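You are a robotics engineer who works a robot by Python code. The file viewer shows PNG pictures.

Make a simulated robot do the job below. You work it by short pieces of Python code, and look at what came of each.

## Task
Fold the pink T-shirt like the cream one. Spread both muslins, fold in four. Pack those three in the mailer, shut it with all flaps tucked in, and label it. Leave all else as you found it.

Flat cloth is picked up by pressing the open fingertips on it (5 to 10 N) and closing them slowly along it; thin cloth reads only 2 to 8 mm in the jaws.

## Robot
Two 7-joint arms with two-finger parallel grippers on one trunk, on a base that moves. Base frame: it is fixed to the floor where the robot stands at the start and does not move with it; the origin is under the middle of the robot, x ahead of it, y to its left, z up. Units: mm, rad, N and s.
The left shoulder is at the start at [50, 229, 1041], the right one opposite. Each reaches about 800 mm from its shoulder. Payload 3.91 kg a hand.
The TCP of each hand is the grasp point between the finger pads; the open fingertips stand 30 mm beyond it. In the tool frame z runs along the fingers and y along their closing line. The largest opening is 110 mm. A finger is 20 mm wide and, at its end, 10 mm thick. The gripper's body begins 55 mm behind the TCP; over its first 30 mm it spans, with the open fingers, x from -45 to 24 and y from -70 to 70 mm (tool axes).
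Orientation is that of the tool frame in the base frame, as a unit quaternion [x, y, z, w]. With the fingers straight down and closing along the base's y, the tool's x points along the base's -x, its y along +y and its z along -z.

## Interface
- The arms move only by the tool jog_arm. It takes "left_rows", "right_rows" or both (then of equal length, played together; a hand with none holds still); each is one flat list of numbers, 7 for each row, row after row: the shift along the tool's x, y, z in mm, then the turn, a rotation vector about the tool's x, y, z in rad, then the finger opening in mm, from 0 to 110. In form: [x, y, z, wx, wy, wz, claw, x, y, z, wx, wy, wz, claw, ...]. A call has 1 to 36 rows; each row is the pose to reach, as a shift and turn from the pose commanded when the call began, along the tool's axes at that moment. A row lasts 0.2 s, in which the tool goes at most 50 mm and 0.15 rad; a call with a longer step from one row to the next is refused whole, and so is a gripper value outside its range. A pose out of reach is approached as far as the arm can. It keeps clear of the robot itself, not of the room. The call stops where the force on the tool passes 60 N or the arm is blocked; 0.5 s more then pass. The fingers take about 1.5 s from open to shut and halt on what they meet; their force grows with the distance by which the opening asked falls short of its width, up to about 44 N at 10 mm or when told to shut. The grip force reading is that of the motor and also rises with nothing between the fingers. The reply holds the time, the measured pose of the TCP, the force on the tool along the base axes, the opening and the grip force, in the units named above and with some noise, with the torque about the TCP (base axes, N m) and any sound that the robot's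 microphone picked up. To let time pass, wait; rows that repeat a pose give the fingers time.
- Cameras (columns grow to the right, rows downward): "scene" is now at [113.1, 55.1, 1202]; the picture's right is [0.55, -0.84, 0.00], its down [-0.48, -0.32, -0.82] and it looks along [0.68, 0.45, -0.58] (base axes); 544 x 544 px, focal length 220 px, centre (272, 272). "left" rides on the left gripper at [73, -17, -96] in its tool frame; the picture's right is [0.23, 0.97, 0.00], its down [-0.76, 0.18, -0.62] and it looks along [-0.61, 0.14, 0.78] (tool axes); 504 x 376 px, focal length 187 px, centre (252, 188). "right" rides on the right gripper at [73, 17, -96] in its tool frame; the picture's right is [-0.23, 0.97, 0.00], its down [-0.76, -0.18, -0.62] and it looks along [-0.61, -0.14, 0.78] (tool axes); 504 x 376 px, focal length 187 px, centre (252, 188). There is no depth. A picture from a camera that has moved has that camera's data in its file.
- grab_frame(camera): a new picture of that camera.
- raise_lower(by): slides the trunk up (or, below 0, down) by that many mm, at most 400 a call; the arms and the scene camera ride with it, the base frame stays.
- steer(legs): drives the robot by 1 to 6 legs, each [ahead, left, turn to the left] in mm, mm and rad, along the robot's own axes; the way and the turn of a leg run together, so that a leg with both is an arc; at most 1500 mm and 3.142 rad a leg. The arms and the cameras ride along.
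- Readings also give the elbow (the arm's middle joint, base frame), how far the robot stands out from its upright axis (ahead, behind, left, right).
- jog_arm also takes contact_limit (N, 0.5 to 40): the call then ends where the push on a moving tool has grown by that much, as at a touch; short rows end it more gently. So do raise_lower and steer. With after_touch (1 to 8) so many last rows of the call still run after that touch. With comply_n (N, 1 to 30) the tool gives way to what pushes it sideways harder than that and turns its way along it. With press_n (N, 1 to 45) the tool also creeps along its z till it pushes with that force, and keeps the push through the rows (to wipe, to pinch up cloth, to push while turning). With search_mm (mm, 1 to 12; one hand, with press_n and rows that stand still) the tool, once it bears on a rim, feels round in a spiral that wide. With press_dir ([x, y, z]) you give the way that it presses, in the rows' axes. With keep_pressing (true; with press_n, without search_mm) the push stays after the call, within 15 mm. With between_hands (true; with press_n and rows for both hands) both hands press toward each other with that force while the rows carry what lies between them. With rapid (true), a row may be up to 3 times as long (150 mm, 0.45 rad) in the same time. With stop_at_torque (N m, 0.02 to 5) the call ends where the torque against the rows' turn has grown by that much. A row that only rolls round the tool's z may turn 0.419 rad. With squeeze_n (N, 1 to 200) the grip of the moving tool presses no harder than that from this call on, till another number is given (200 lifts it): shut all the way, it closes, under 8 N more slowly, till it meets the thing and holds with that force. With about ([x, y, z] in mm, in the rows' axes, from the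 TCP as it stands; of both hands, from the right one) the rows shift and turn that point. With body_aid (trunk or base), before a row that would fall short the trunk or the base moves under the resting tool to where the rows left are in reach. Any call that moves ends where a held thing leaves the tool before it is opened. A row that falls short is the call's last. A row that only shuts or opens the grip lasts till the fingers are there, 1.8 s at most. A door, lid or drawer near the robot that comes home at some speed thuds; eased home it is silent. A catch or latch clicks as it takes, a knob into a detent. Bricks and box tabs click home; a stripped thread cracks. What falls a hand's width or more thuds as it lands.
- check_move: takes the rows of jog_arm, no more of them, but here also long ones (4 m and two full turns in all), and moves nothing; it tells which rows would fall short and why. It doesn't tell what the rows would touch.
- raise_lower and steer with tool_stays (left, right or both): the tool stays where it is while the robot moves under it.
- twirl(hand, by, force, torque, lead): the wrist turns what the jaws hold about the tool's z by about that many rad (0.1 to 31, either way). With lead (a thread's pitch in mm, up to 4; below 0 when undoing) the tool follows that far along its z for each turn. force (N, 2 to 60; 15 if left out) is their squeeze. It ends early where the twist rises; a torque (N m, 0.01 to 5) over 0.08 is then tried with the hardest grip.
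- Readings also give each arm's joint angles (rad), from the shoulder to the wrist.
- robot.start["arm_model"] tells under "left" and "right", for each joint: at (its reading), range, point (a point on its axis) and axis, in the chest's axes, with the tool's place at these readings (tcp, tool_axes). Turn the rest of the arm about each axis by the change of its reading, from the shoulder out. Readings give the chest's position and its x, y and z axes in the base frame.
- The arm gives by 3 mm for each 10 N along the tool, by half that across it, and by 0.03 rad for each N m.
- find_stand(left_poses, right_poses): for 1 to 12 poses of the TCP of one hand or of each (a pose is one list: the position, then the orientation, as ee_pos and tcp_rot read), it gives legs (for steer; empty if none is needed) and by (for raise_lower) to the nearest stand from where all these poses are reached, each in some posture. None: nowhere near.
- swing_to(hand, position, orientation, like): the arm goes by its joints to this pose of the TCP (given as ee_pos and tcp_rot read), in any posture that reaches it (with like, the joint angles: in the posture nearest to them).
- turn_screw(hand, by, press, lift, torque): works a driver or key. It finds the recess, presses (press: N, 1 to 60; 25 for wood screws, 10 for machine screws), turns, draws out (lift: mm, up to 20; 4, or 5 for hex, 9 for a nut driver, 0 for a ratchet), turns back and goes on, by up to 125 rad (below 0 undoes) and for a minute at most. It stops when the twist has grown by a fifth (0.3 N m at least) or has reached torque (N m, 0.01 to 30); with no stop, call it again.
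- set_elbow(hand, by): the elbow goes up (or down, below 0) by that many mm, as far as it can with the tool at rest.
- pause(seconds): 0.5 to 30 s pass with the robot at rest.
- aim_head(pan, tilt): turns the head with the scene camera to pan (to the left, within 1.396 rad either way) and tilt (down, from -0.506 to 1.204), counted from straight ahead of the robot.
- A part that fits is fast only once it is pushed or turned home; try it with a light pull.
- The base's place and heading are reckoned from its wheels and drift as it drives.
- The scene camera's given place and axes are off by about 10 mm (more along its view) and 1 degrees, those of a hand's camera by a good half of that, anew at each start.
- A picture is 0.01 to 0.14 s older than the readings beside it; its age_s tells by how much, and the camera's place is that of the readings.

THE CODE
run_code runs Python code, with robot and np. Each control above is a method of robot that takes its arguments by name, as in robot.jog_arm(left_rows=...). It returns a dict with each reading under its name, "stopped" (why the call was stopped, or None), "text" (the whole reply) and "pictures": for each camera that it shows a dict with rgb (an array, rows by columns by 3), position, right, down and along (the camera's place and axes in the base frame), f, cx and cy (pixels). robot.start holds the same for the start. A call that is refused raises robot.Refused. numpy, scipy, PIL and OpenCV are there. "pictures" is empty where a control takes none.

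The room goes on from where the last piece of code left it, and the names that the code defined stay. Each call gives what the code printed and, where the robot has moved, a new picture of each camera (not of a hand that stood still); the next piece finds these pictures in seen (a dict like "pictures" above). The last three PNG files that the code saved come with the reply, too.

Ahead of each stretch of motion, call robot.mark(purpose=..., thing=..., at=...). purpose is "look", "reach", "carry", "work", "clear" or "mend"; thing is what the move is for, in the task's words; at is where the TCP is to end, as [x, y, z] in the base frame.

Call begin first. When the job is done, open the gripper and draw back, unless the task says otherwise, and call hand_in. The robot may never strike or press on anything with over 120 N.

Request:
begin()

```text
The code runs in /workdir/runs/start0.
time: 0.0
left_ee_pos: [370.0, 454.6, 942.6]
left_tcp_rot: [-0.001, 1.0, -0.003, -0.004]
left_ft_force: [0.0, 0.0, 0.0]
left_ft_torque: [0.0, 0.0, 0.0]
left_gripper_width: 110.0
left_grip_force: 0.1
left_joint angles: [2.332, 1.482, -2.086, 1.831, 1.705, -1.794, 0.349]
left_elbow: [88.9, 535.9, 1064.9]
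right_ee_pos: [282.6, 52.9, 959.9]
right_tcp_rot: [-0.001, 1.0, 0.001, 0.0]
right_ft_force: [0.0, 0.0, 0.0]
right_ft_torque: [0.0, 0.0, 0.0]
right_gripper_width: 110.0
right_grip_force: 0.0
right_joint angles: [1.778, 0.087, -1.379, 1.927, 1.838, -1.689, 1.873]
right_elbow: [353.1, -236.9, 1109.1]
trunk travel left (down, up): [-261.0, 242.0]
robot x, y, heading: [-2.4, 1.9, -0.0]
stands out: [420.0, 300.0, 590.0, 300.0]
chest position: [0.1, 0.1, 1041.1]
chest axes: [[1.0, 0.0, 0.0], [0.0, 1.0, 0.0], [0.0, 0.0, 1.0]]
head pan, tilt: [0.583, 0.614]
at 0 s; pictures: scene, right, left
```

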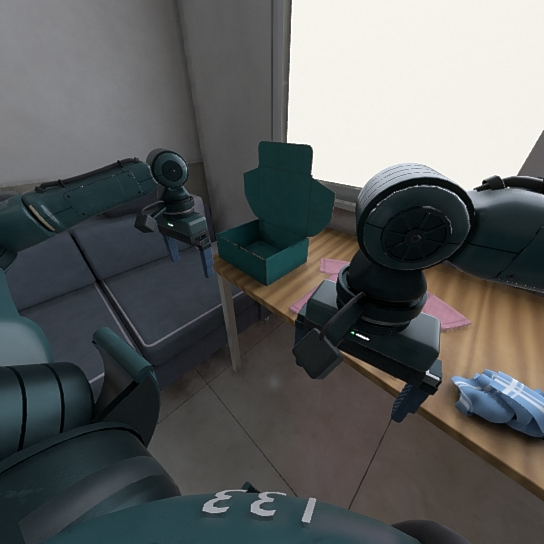

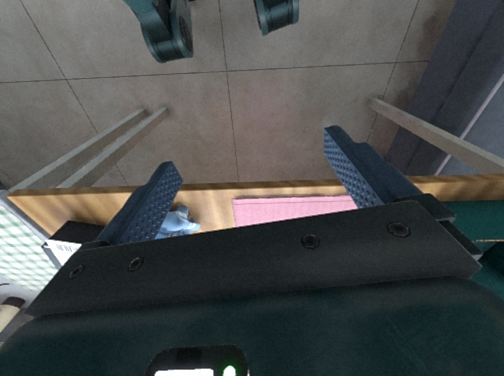

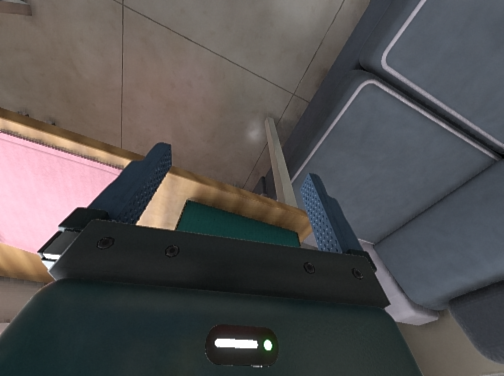

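```python
import json
s=robot.start
for k,v in s.items():
    if k=='pictures':
        for c,p in v.items(): print(c,{a:(b if a!='rgb' else b.shape) for a,b in p.items()})
    elif k!='text': print(k,v)
print([m for m in dir(robot) if not m.startswith('_')])
import os; print(os.getcwd(), os.listdir('.'))
```

```text
stopped None
time 0.0
left_ee_pos [370.0, 454.6, 942.6]
left_tcp_rot [-0.001, 1.0, -0.003, -0.004]
left_ft_force [0.0, 0.0, 0.0]
left_ft_torque [0.0, 0.0, 0.0]
left_gripper_width 110.0
left_grip_force 0.1
left_joint angles [2.332, 1.482, -2.086, 1.831, 1.705, -1.794, 0.349]
left_elbow [88.9, 535.9, 1064.9]
right_ee_pos [282.6, 52.9, 959.9]
right_tcp_rot [-0.001, 1.0, 0.001, 0.0]
right_ft_force [0.0, 0.0, 0.0]
right_ft_torque [0.0, 0.0, 0.0]
right_gripper_width 110.0
right_grip_force 0.0
right_joint angles [1.778, 0.087, -1.379, 1.927, 1.838, -1.689, 1.873]
right_elbow [353.1, -236.9, 1109.1]
trunk travel left (down, up) [-261.0, 242.0]
robot x, y, heading [-2.4, 1.9, -0.0]
stands out [420.0, 300.0, 590.0, 300.0]
chest position [0.1, 0.1, 1041.1]
chest axes [[1.0, 0.0, 0.0], [0.0, 1.0, 0.0], [0.0, 0.0, 1.0]]
head pan, tilt [0.583, 0.614]
scene {'position': array([ 113.1,   55.1, 1202. ]), 'right': array([ 0.5499, -0.8352,  0.    ]), 'down': array([-0.4819, -0.3173, -0.8167]), 'along': array([ 0.6821,  0.4491, -0.577 ]), 'f': 220.4, 'cx': 272.0, 'cy': 272.0, 'age_s': 0.106, 'rgb': (544, 544, 3)}
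right {'position': array([ 209.6,   69.6, 1055.3]), 'right': array([0.225 , 0.9744, 0.0024]), 'down': array([ 0.7614, -0.1773,  0.6235]), 'along': array([ 0.608 , -0.1384, -0.7818]), 'f': 186.6, 'cx': 252.0, 'cy': 188.0, 'age_s': 0.11, 'rgb': (376, 504, 3)}
left {'position': array([ 297.6,  437.7, 1039.1]), 'right': array([-0.2287,  0.9735, -0.0049]), 'down': array([0.7653, 0.1828, 0.6172]), 'along': array([ 0.6018,  0.1374, -0.7867]), 'f': 186.6, 'cx': 252.0, 'cy': 188.0, 'age_s': 0.124, 'rgb': (376, 504, 3)}
arm_model {'left': {'at': [2.33211, 1.48126, -2.08584, 1.83015, 1.70449, -1.79385, 0.34889], 'range': [[-1.15192, 2.96706], [-0.40143, 2.56563], [-2.56563, 2.56563], [0.03491, 2.51327], [-2.86234, 2.86234], [-2.00713, 2.00713], [-3.00197, 3.00197]], 'point': [[50.0, 164.6, 0.0], [50.0, 229.0, 0.0], [56.0, 321.6, 5.7], [89.4, 536.2, 24.0], [183.8, 523.3, 47.3], [371.2, 455.8, 91.6], [370.8, 455.5, 36.6]], 'axis': [[0.0, -1.0, 0.0], [-0.6898, 0.0, 0.724], [-0.0648, -0.996, -0.0617], [0.2451, 0.0441, -0.9685], [-0.9184, 0.3307, -0.2174], [-0.3406, -0.9402, 0.0086], [0.0066, 0.0067, 1.0]], 'slides': [False, False, False, False, False, False, False], 'tcp': [369.9, 454.6, -98.4], 'tool_axes': [[-1.0, -0.0013, 0.0066], [-0.0014, 1.0, -0.0067], [-0.0066, -0.0067, -1.0]]}, 'right': {'at': [1.77779, 0.08779, -1.37933, 1.92597, 1.83766, -1.68983, 1.87204], 'range': [[-1.15192, 2.96706], [-0.40143, 2.56563], [-2.56563, 2.56563], [0.03491, 2.51327], [-2.86234, 2.86234], [-2.00713, 2.00713], [-3.00197, 3.00197]], 'point': [[50.0, -164.6, 0.0], [50.0, -229.0, 0.0], [140.7, -237.2, 19.0], [353.1, -236.6, 67.5], [343.2, -140.5, 84.3], [282.7, 52.7, 108.8], [282.7, 52.8, 53.8]], 'axis': [[0.0, -1.0, 0.0], [0.2055, 0.0, -0.9787], [0.9749, -0.0877, 0.2047], [-0.2181, -0.1896, 0.9573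], [-0.2967, 0.9474, 0.1201], [0.9543, 0.2987, 0.0011], [0.0007, 0.0016, -1.0]], 'slides': [False, False, False, False, False, False, False], 'tcp': [282.8, 53.0, -81.2], 'tool_axes': [[-1.0, -0.0021, -0.0007], [-0.0021, 1.0, 0.0016], [0.0007, 0.0016, -1.0]]}}
['Refused', 'start']
/workdir/runs/start0 ['now.json', '.link', '.new', '.mark', '.shown', 'printed.txt', 'pics']
at 0 s; pictures: none, as the robot has not moved
```

```python
from PIL import Image, ImageDraw
import cv2
from scipy.spatial.transform import Rotation as Rot
def save(p,name,scale=2,crop=None):
    im=Image.fromarray(p['rgb'])
    if crop: im=im.crop(crop)
    im=im.resize((int(im.width*scale),int(im.height*scale)),Image.LANCZOS); im.save(name)
P={}
P['s0']=robot.start['pictures']['scene'] if 'pictures' in robot.start else robot.start['scene']
robot.mark(purpose='look',thing='table',at=[282.6,52.9,959.9])
r=robot.aim_head(pan=-0.6,tilt=0.65)
print(r['text']); print(r.keys())
P['s1']=robot.grab_frame(camera='scene')['pictures']['scene']
save(P['s1'],'a.png'); save(P['s0'],'b.png')
```

```text
time: 1.8
left_ee_pos: [370.0, 454.6, 942.6]
left_tcp_rot: [-0.001, 1.0, -0.003, -0.004]
left_ft_force: [0.0, 0.1, 0.0]
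left_ft_torque: [-0.01, 0.0, 0.0]
left_gripper_width: 110.0
left_grip_force: 0.1
left_joint angles: [2.332, 1.482, -2.086, 1.831, 1.705, -1.794, 0.349]
left_elbow: [88.9, 535.9, 1064.9]
right_ee_pos: [282.6, 52.9, 959.9]
right_tcp_rot: [-0.001, 1.0, 0.001, 0.0]
right_ft_force: [0.0, 0.1, 0.1]
right_ft_torque: [-0.01, 0.0, 0.0]
right_gripper_width: 110.0
right_grip_force: 0.1
right_joint angles: [1.778, 0.087, -1.379, 1.927, 1.838, -1.689, 1.873]
right_elbow: [353.1, -236.9, 1109.1]
trunk travel left (down, up): [-261.0, 242.0]
robot x, y, heading: [-2.4, 1.9, -0.0]
stands out: [420.0, 300.0, 590.0, 300.0]
chest position: [0.1, 0.1, 1041.1]
chest axes: [[1.0, 0.0, 0.0], [0.0, 1.0, 0.0], [0.0, 0.0, 1.0]]
head pan, tilt: [-0.6, 0.649]
dict_keys(['stopped', 'text', 'time', 'left_ee_pos', 'left_tcp_rot', 'left_ft_force', 'left_ft_torque', 'left_gripper_width', 'left_grip_force', 'left_joint angles', 'left_elbow', 'right_ee_pos', 'right_tcp_rot', 'right_ft_force', 'right_ft_torque', 'right_gripper_width', 'right_grip_force', 'right_joint angles', 'right_elbow', 'trunk travel left (down, up)', 'robot x, y, heading', 'stands out', 'chest position', 'chest axes', 'head pan, tilt', 'pictures'])
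at 2 s; pictures: scene, a.png, b.png
```

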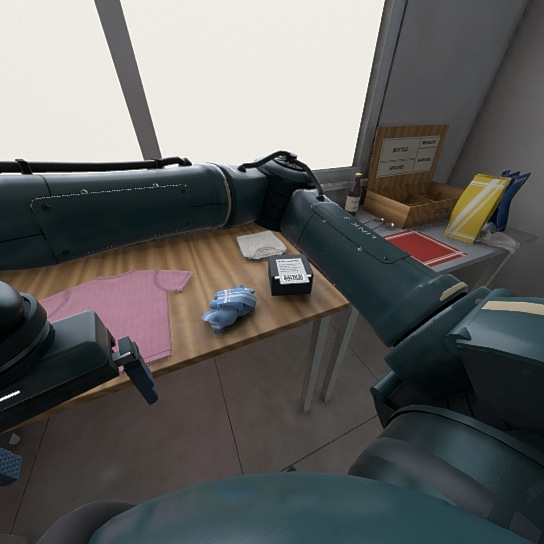

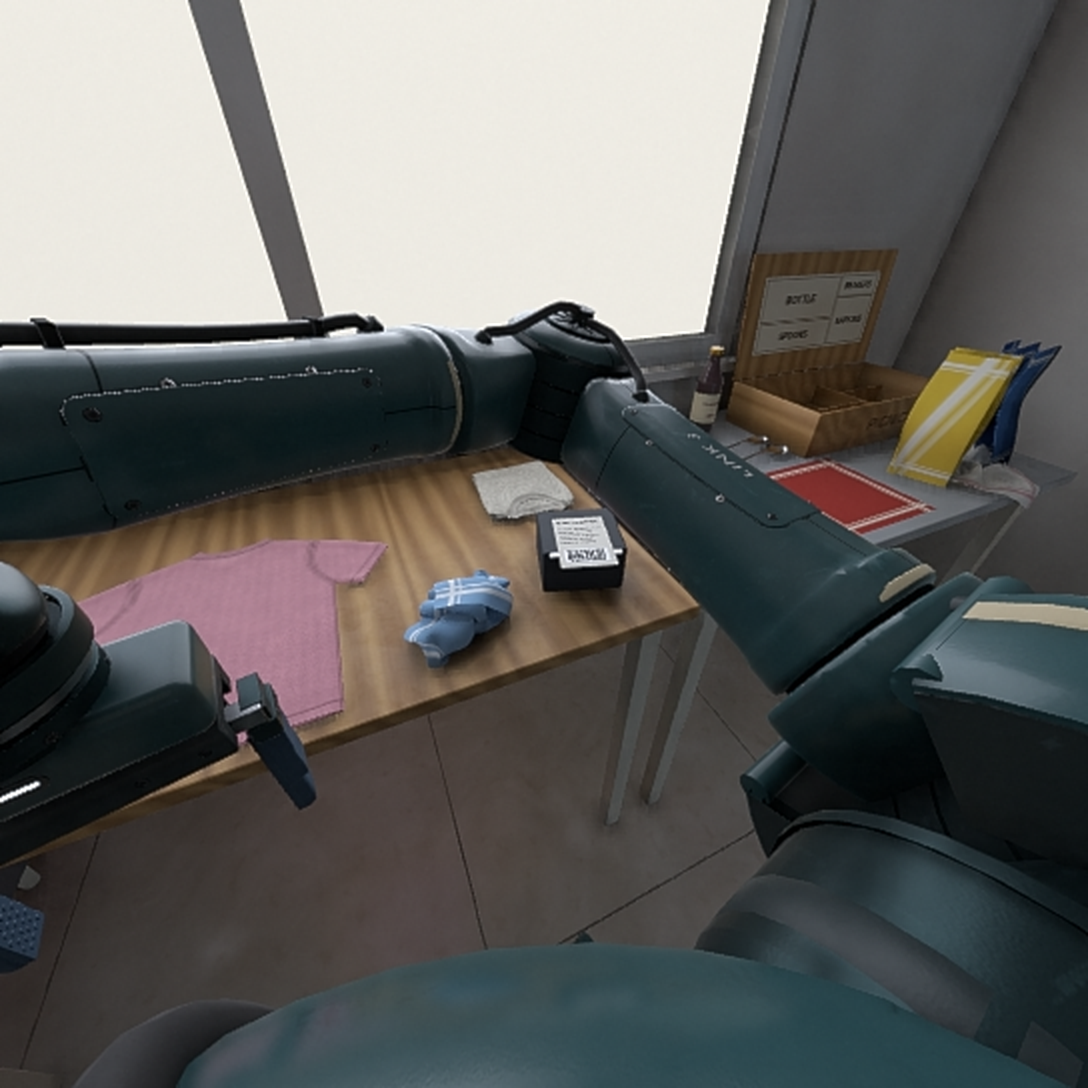

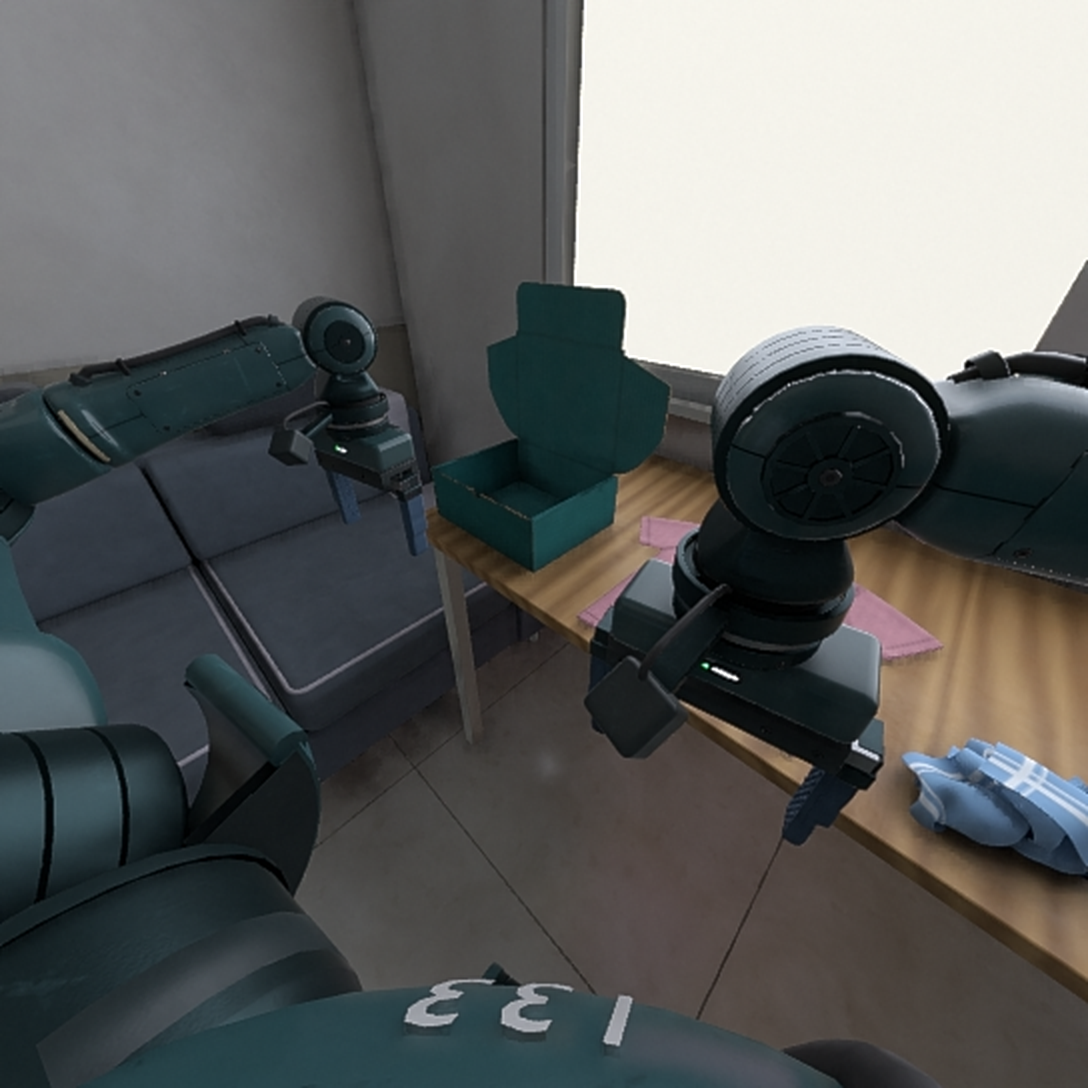

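```python
def ray(p,u,v):
    d=np.array(p['along'])+np.array(p['right'])*(u-p['cx'])/p['f']+np.array(p['down'])*(v-p['cy'])/p['f']
    return np.array(p['position'],float),d/np.linalg.norm(d)
def onz(p,u,v,z):
    o,d=ray(p,u,v); return o+d*(z-o[2])/d[2]
def tri(*obs):
    A=np.zeros((3,3));b=np.zeros(3)
    for p,u,v in obs:
        o,d=ray(p,u,v);M=np.eye(3)-np.outer(d,d);A+=M;b+=M@o
    X=np.linalg.solve(A,b)
    return X.round(1),[round(float(np.linalg.norm(np.cross(X-ray(p,u,v)[0],ray(p,u,v)[1]))),1) for p,u,v in obs]
def proj(p,X):
    d=np.asarray(X,float)-np.array(p['position']); z=d@np.array(p['along'])
    return np.stack([p['cx']+p['f']*(d@np.array(p['right']))/z,p['cy']+p['f']*(d@np.array(p['down']))/z],-1)
P['r0']=robot.grab_frame(camera='right')['pictures']['right']
P['l0']=robot.grab_frame(camera='left')['pictures']['left']
save(P['r0'],'a.png',3); save(P['l0'],'b.png',3); save(P['s1'],'c.png',5,(140,200,360,380))
print(tri((P['r0'],232.5,199),(P['s1'],171.5,355.5)))
print(tri((P['l0'],309,212),(P['s0'],213,257)))
```

```text
(array([458.4, -29. , 762.5]), [1.2, 1.2])
(array([547.6, 606.2, 781.8]), [16.4, 16.4])
at 2 s; pictures: a.png, b.png, c.png
```

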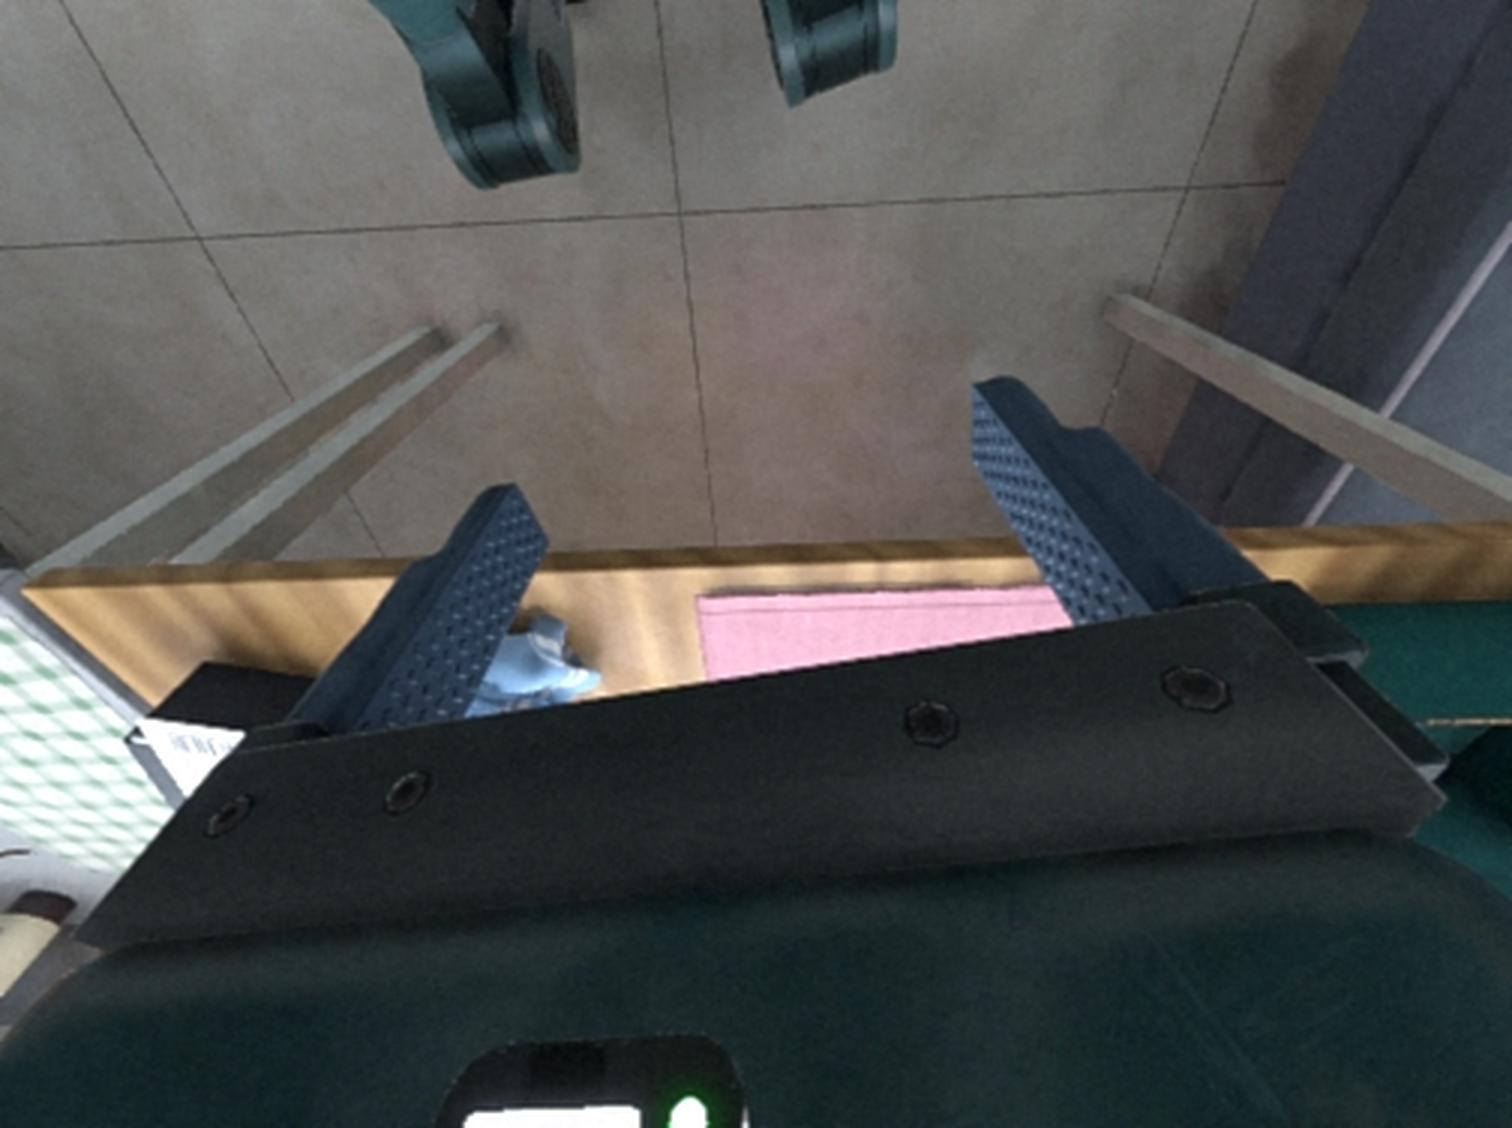

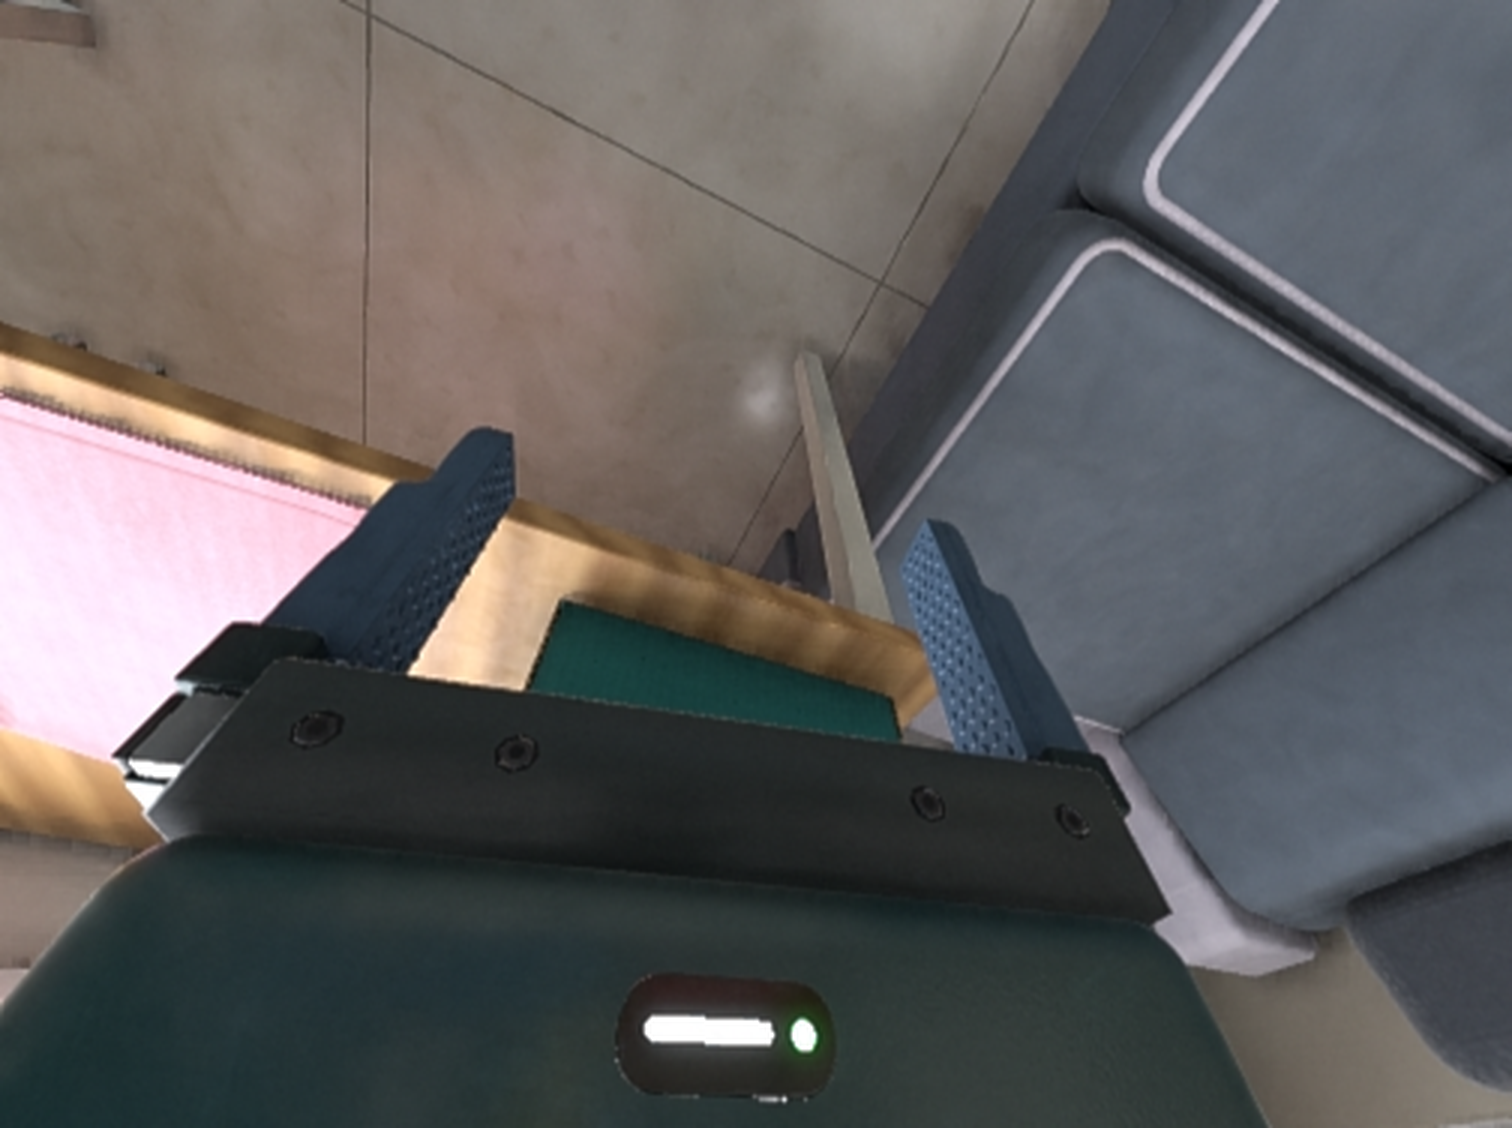

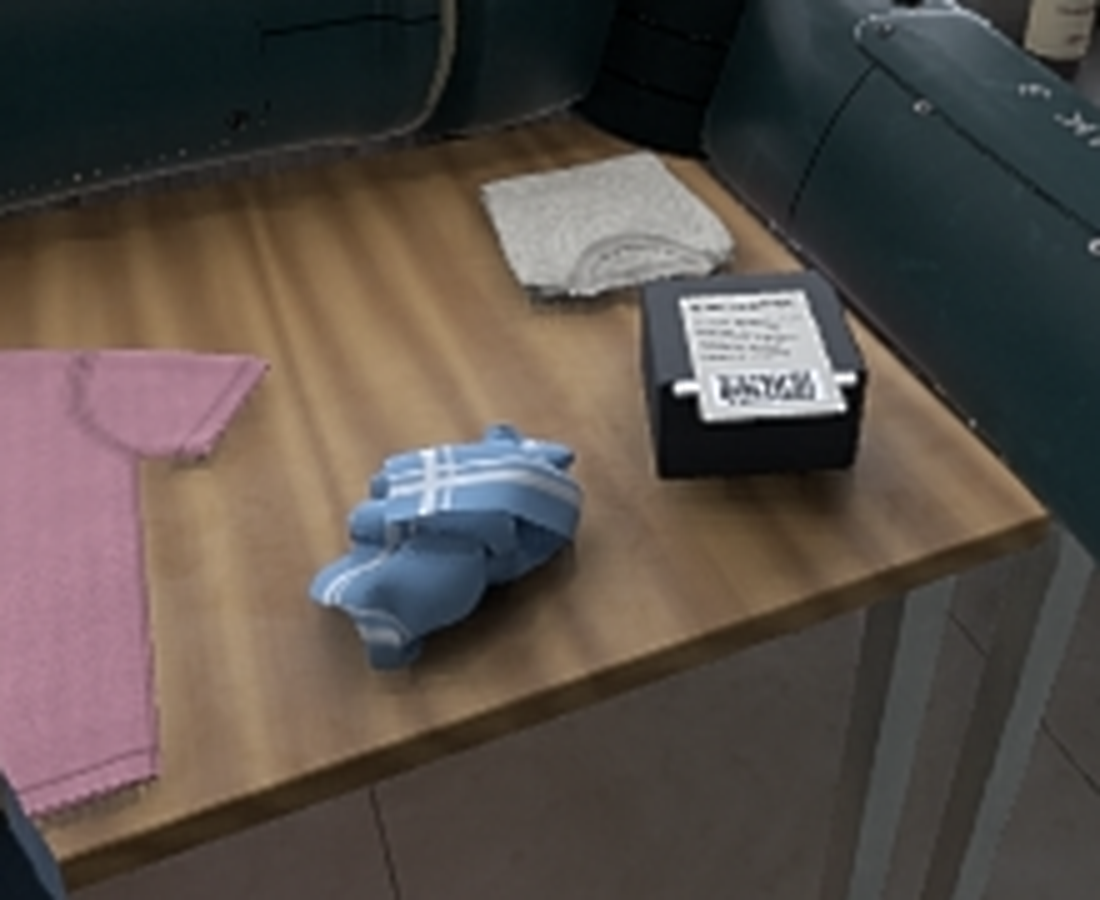

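```python
def ortho(p,z,x0,x1,y0,y1,res=1.0,grid=100):
    xs=np.arange(x1,x0,-res); ys=np.arange(y1,y0,-res)
    X,Y=np.meshgrid(xs,ys,indexing='ij')
    W=np.stack([X,Y,np.full_like(X,z)],-1)
    uv=proj(p,W); d=(W-np.array(p['position']))@np.array(p['along'])
    uv[d<=1]=-10
    im=cv2.remap(p['rgb'],uv[...,0].astype(np.float32)-.5,uv[...,1].astype(np.float32)-.5,cv2.INTER_CUBIC)
    im=np.ascontiguousarray(im)
    if grid:
        ov=im.copy()
        for x in np.arange(np.ceil(x0/grid)*grid,x1,grid):
            r=int(round((x1-x)/res)); cv2.line(ov,(0,r),(im.shape[1],r),(255,255,0),1)
        for y in np.arange(np.ceil(y0/grid)*grid,y1,grid):
            c=int(round((y1-y)/res)); cv2.line(ov,(c,0),(c,im.shape[0]),(255,255,0),1)
        im=cv2.addWeighted(im,.7,ov,.3,0)
        for x in np.arange(np.ceil(x0/grid)*grid,x1,grid):
            cv2.putText(im,str(int(x)),(2,int((x1-x)/res)-2),0,.42,(255,255,0),1,cv2.LINE_AA)
        for y in np.arange(np.ceil(y0/grid)*grid,y1,grid):
            cv2.putText(im,str(int(y)),(int((y1-y)/res)+2,12),0,.42,(255,255,0),1,cv2.LINE_AA)
    return im
def sv(im,name): Image.fromarray(im).save(name)
sv(ortho(P['s0'],760,350,1300,-900,800,1.3),'a.png'); sv(ortho(P['s1'],760,350,1300,-1200,500,1.3),'b.png')
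save(P['s0'],'c.png',6,(200,130,350,300))
```

```text
at 2 s; pictures: a.png, b.png, c.png
```

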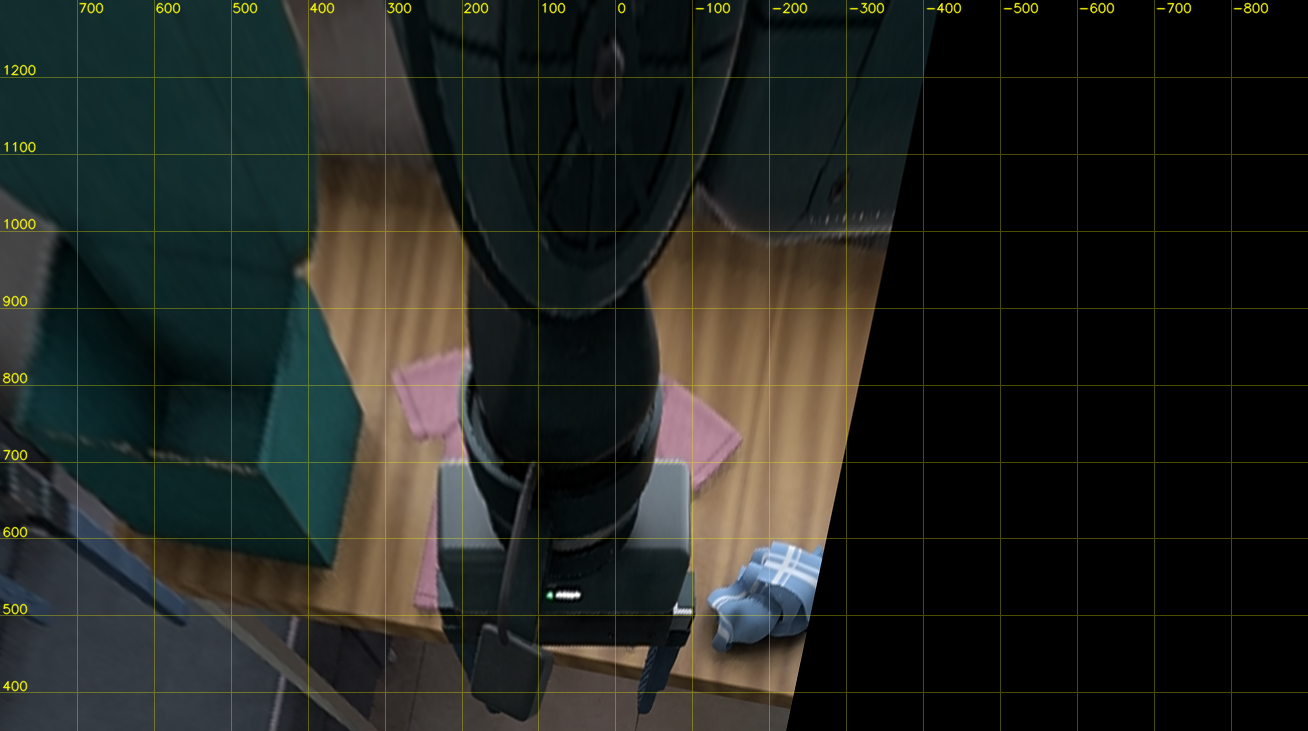

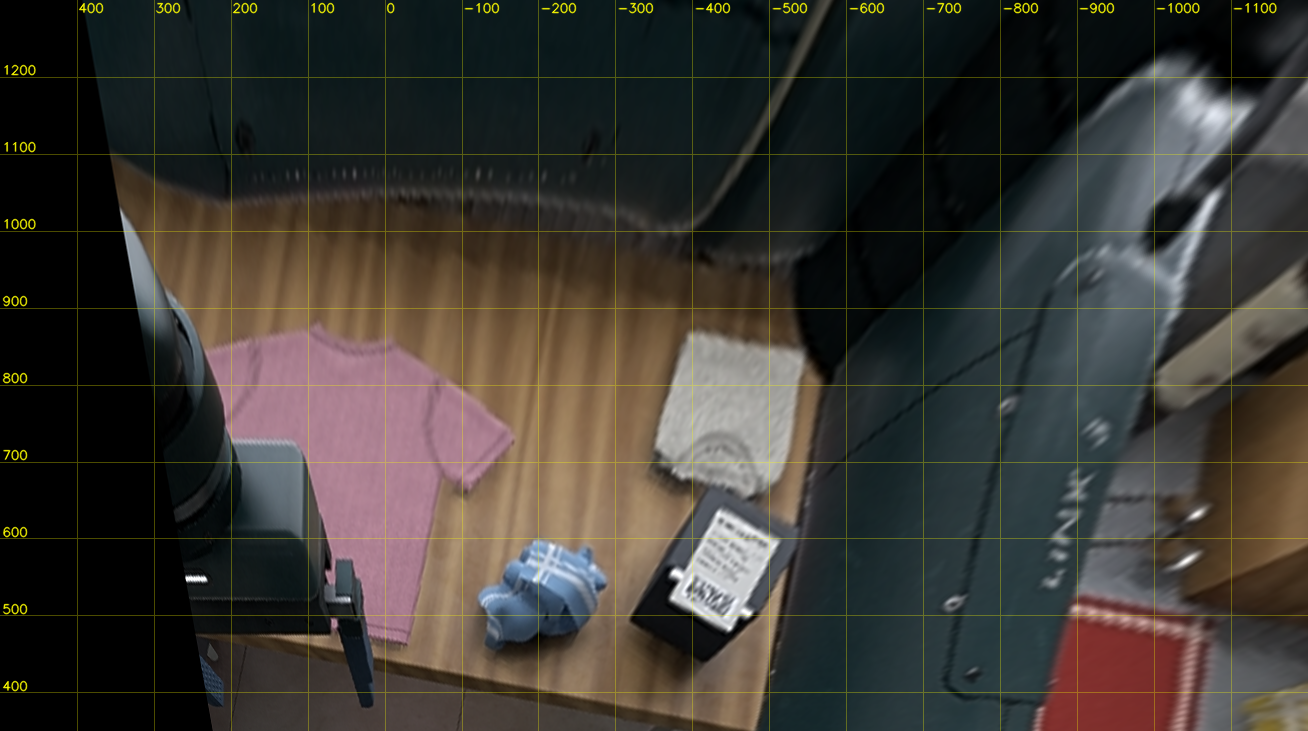

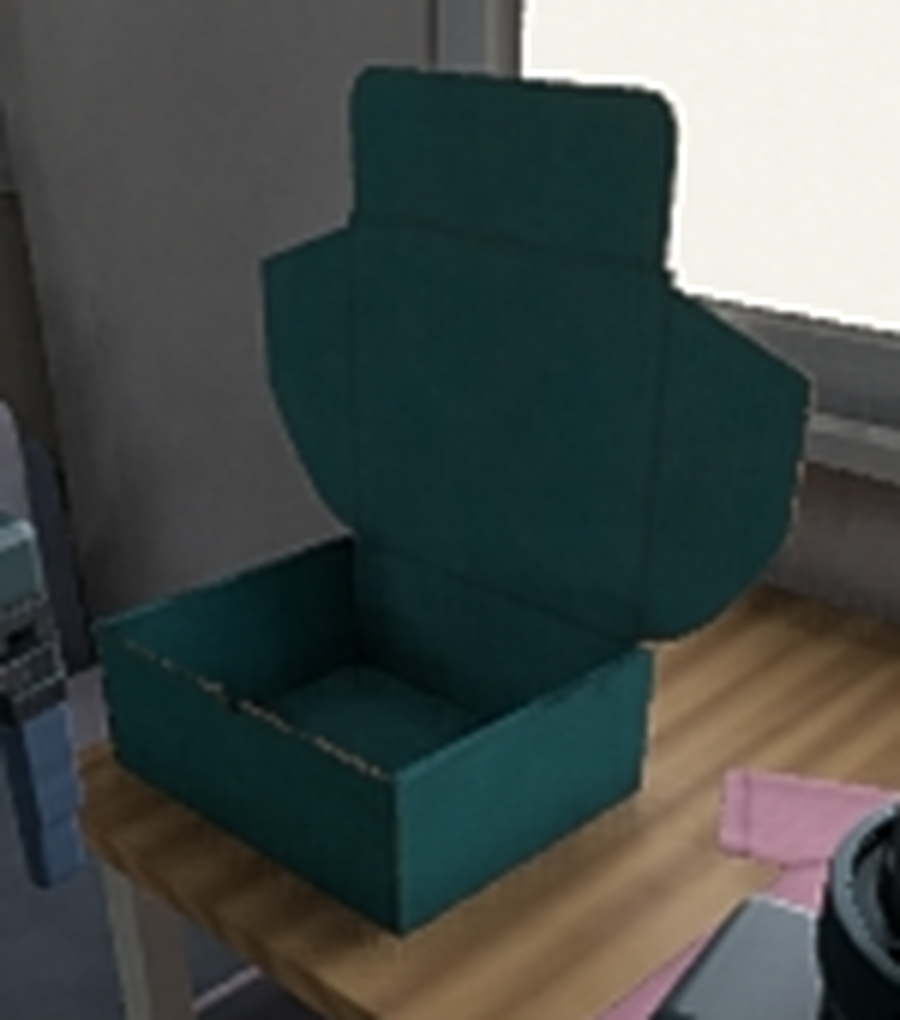

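```python
from scipy.spatial.transform import Slerp
R0=Rot.from_matrix([[-1,0,0],[0,1,0],[0,0,-1]])
S={'r':r}
def upd(r):
    S['r']=r; return r
def pose(h):
    r=S['r']; return np.array(r[h+'_ee_pos'],float),Rot.from_quat(r[h+'_tcp_rot'])
def brief(r=None):
    r=r or S['r']
    print('t',r['time'],'stopped:',r['stopped'],'| base',r['robot x, y, heading'],'chest',r['chest position'])
    for h in('left','right'):
        print(' ',h,r[h+'_ee_pos'],r[h+'_tcp_rot'],'F',r[h+'_ft_force'],'w',r[h+'_gripper_width'],'g',r[h+'_grip_force'],'elb',r[h+'_elbow'],'q',r[h+'_joint angles'])
    known=('time','left_','right_','trunk travel','robot x','stands out','chest ','head pan')
    for l in r['text'].split('\n'):
        if not l.startswith(known): print('  >>',l)
def rows_from(h,poses):
    p0,Q0=pose(h); out=[]
    for p,Q,w in poses:
        out+=list(Q0.inv().apply(np.asarray(p,float)-p0))+list((Q0.inv()*Q).as_rotvec())+[float(np.clip(w,0,110))]
    return [float(x) for x in out]
def ease(n):
    t=np.arange(1,n+1)/n; return 0.5*t+0.5*(3*t*t-2*t**3)
def line(h,p,Q,w,n):
    p0,Q0=pose(h); sl=Slerp([0,1],Rot.concatenate([Q0,Q]))
    return [(p0+(np.asarray(p,float)-p0)*t,sl(min(t,1)),w) for t in ease(n)]
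def Rb(yaw=0,pitch=0,roll=0):
    return Rot.from_euler('z',yaw)*Rot.from_euler('y',-pitch)*Rot.from_euler('x',roll)*R0
rows=rows_from('right',line('right',[300,-400,960],Rb(0,0.45),110,14))
print(robot.check_move(right_rows=rows)['text'])
```

```text
right hand would fall short: row 8, 9, 10, 11, 12, 13, 14 (row 8: joint 4 at its end (1 is at the shoulder); short by 21.0 mm and 0.017 rad; another posture of the arm reaches the last pose; with body_aid the robot looks for a place from which the rows are in reach)
at 2 s; pictures: scene
```

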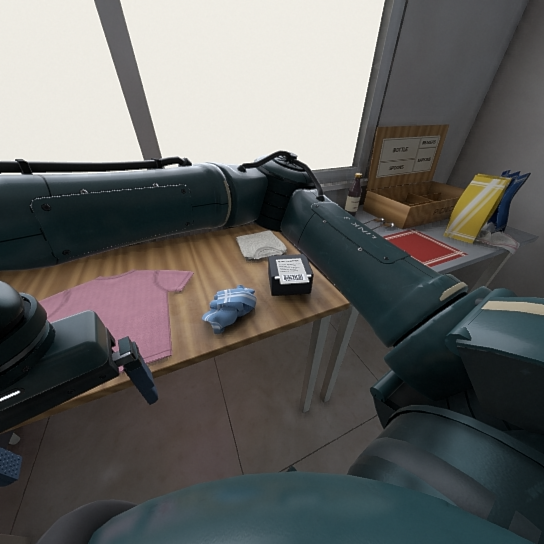

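```python
tgt=[430,-380,960]
rows=rows_from('right',line('right',tgt,Rb(0,0.35),110,14))
c=robot.check_move(right_rows=rows)['text']; print(c)
if 'short' not in c:
    robot.mark(purpose='look',thing='pink T-shirt, cream T-shirt and muslins',at=tgt)
    upd(robot.jog_arm(right_rows=rows)); brief()
    P['s2']=robot.grab_frame(camera='scene')['pictures']['scene'];P['r2']=robot.grab_frame(camera='right')['pictures']['right']
    save(P['s2'],'a.png',2); save(P['r2'],'b.png',2.5)
```

```text
every row is in reach
t 5.0 stopped: None | base [-2.4, 1.9, -0.0] chest [-0.0, 0.0, 1040.0]
  left [370.0, 454.7, 942.5] [-0.001, 1.0, -0.003, -0.004] F [0.2, -0.3, 0.0] w 110.0 g 0.0 elb [90.1, 536.1, 1064.1] q [2.334, 1.48, -2.084, 1.829, 1.705, -1.796, 0.349]
  right [430.1, -379.8, 960.4] [-0.002, 0.985, -0.001, 0.174] F [-0.1, 0.1, -0.4] w 110.0 g 0.0 elb [122.0, -530.8, 1047.9] q [1.606, 1.398, -1.276, 2.002, 1.515, -1.581, 0.59]
  >> right joints allow a turn about the tool's z of: [2.269, -3.491]
at 5 s; pictures: scene, right, a.png, b.png
```

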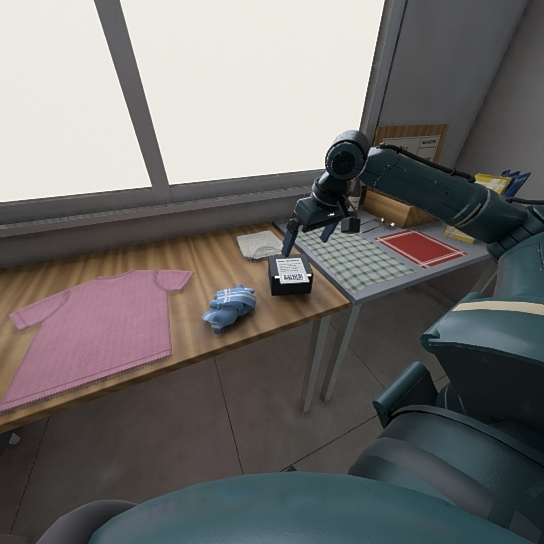

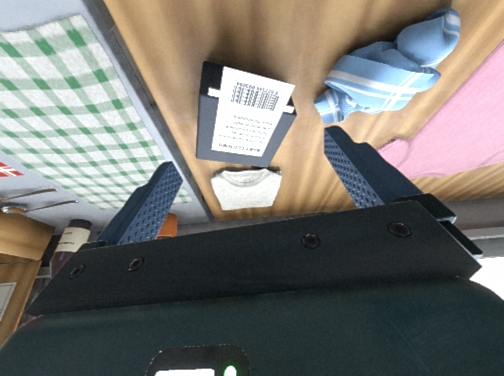

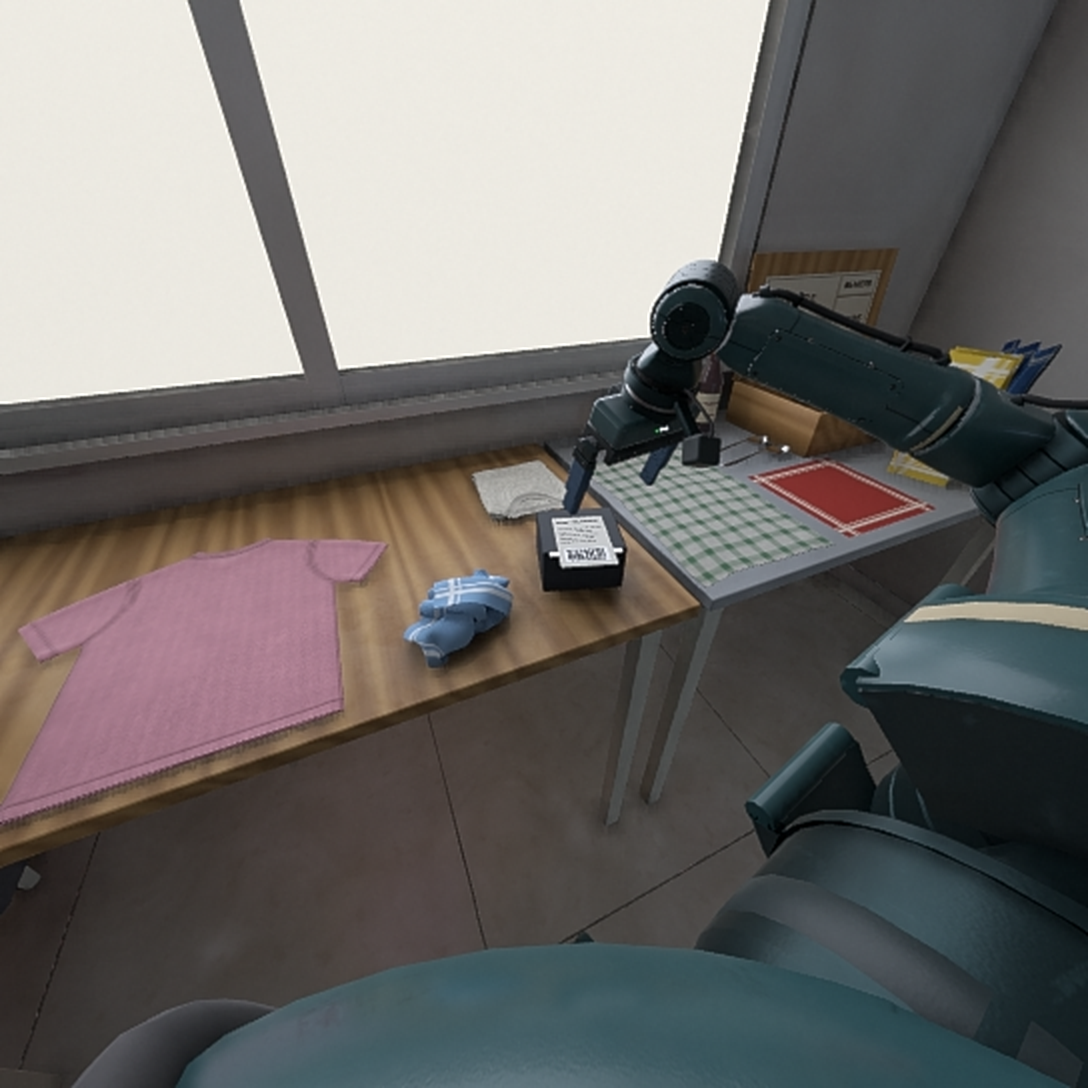

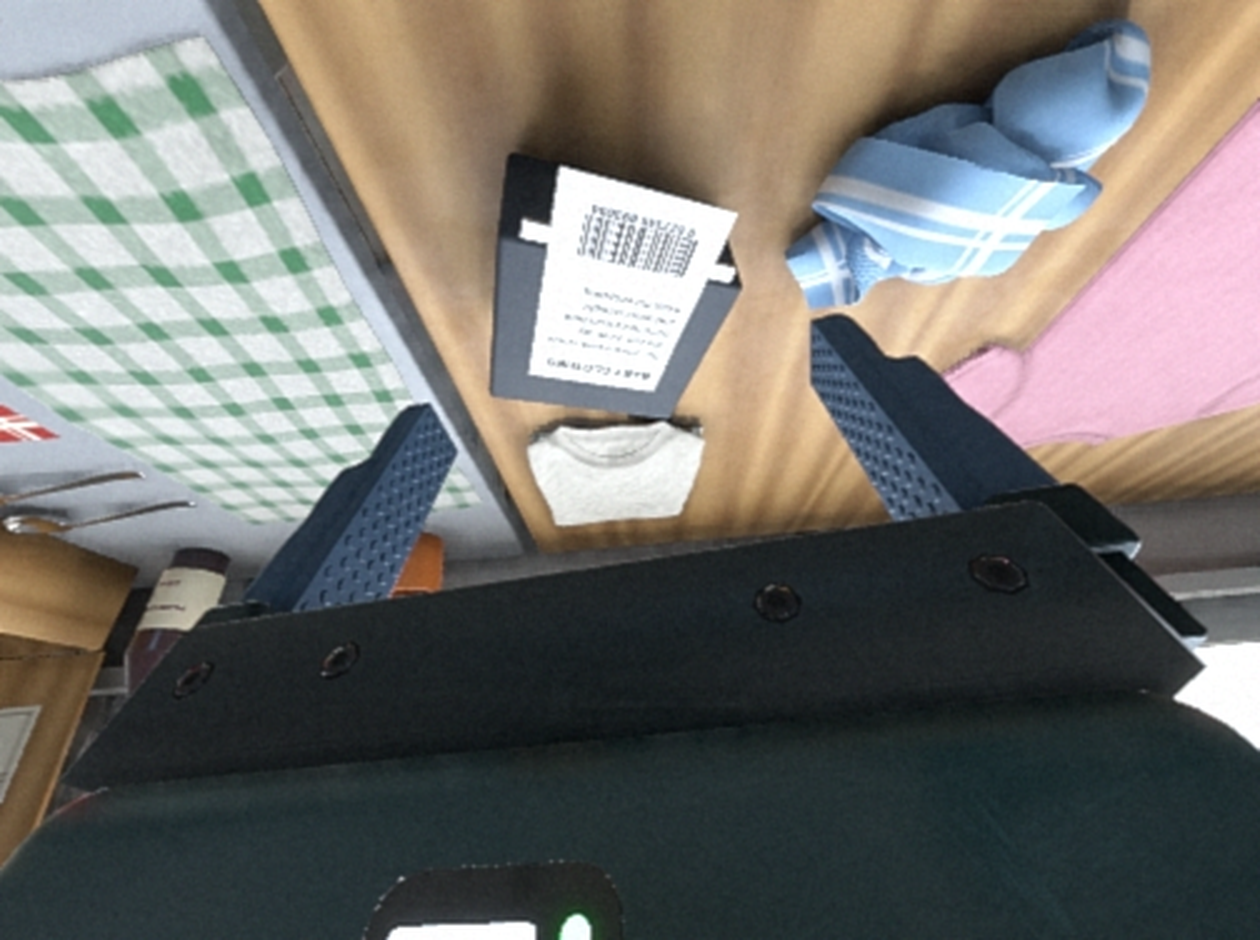

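```python
def savef(p,name,scale,crop,rot=180):
    im=Image.fromarray(p['rgb']).crop(crop); im=im.resize((int(im.width*scale),int(im.height*scale)),Image.BICUBIC).rotate(rot); im.save(name)
savef(P['r2'],'a.png',7,(300,0,470,135)); savef(P['r2'],'b.png',9,(190,140,310,230))
sv(np.hstack([ortho(P['s2'],762,350,1050,-600,350,1.0),ortho(P['r2'],762,350,1050,-600,-50,1.0)]),'c.png')
```

```text
at 5 s; pictures: a.png, b.png, c.png
```

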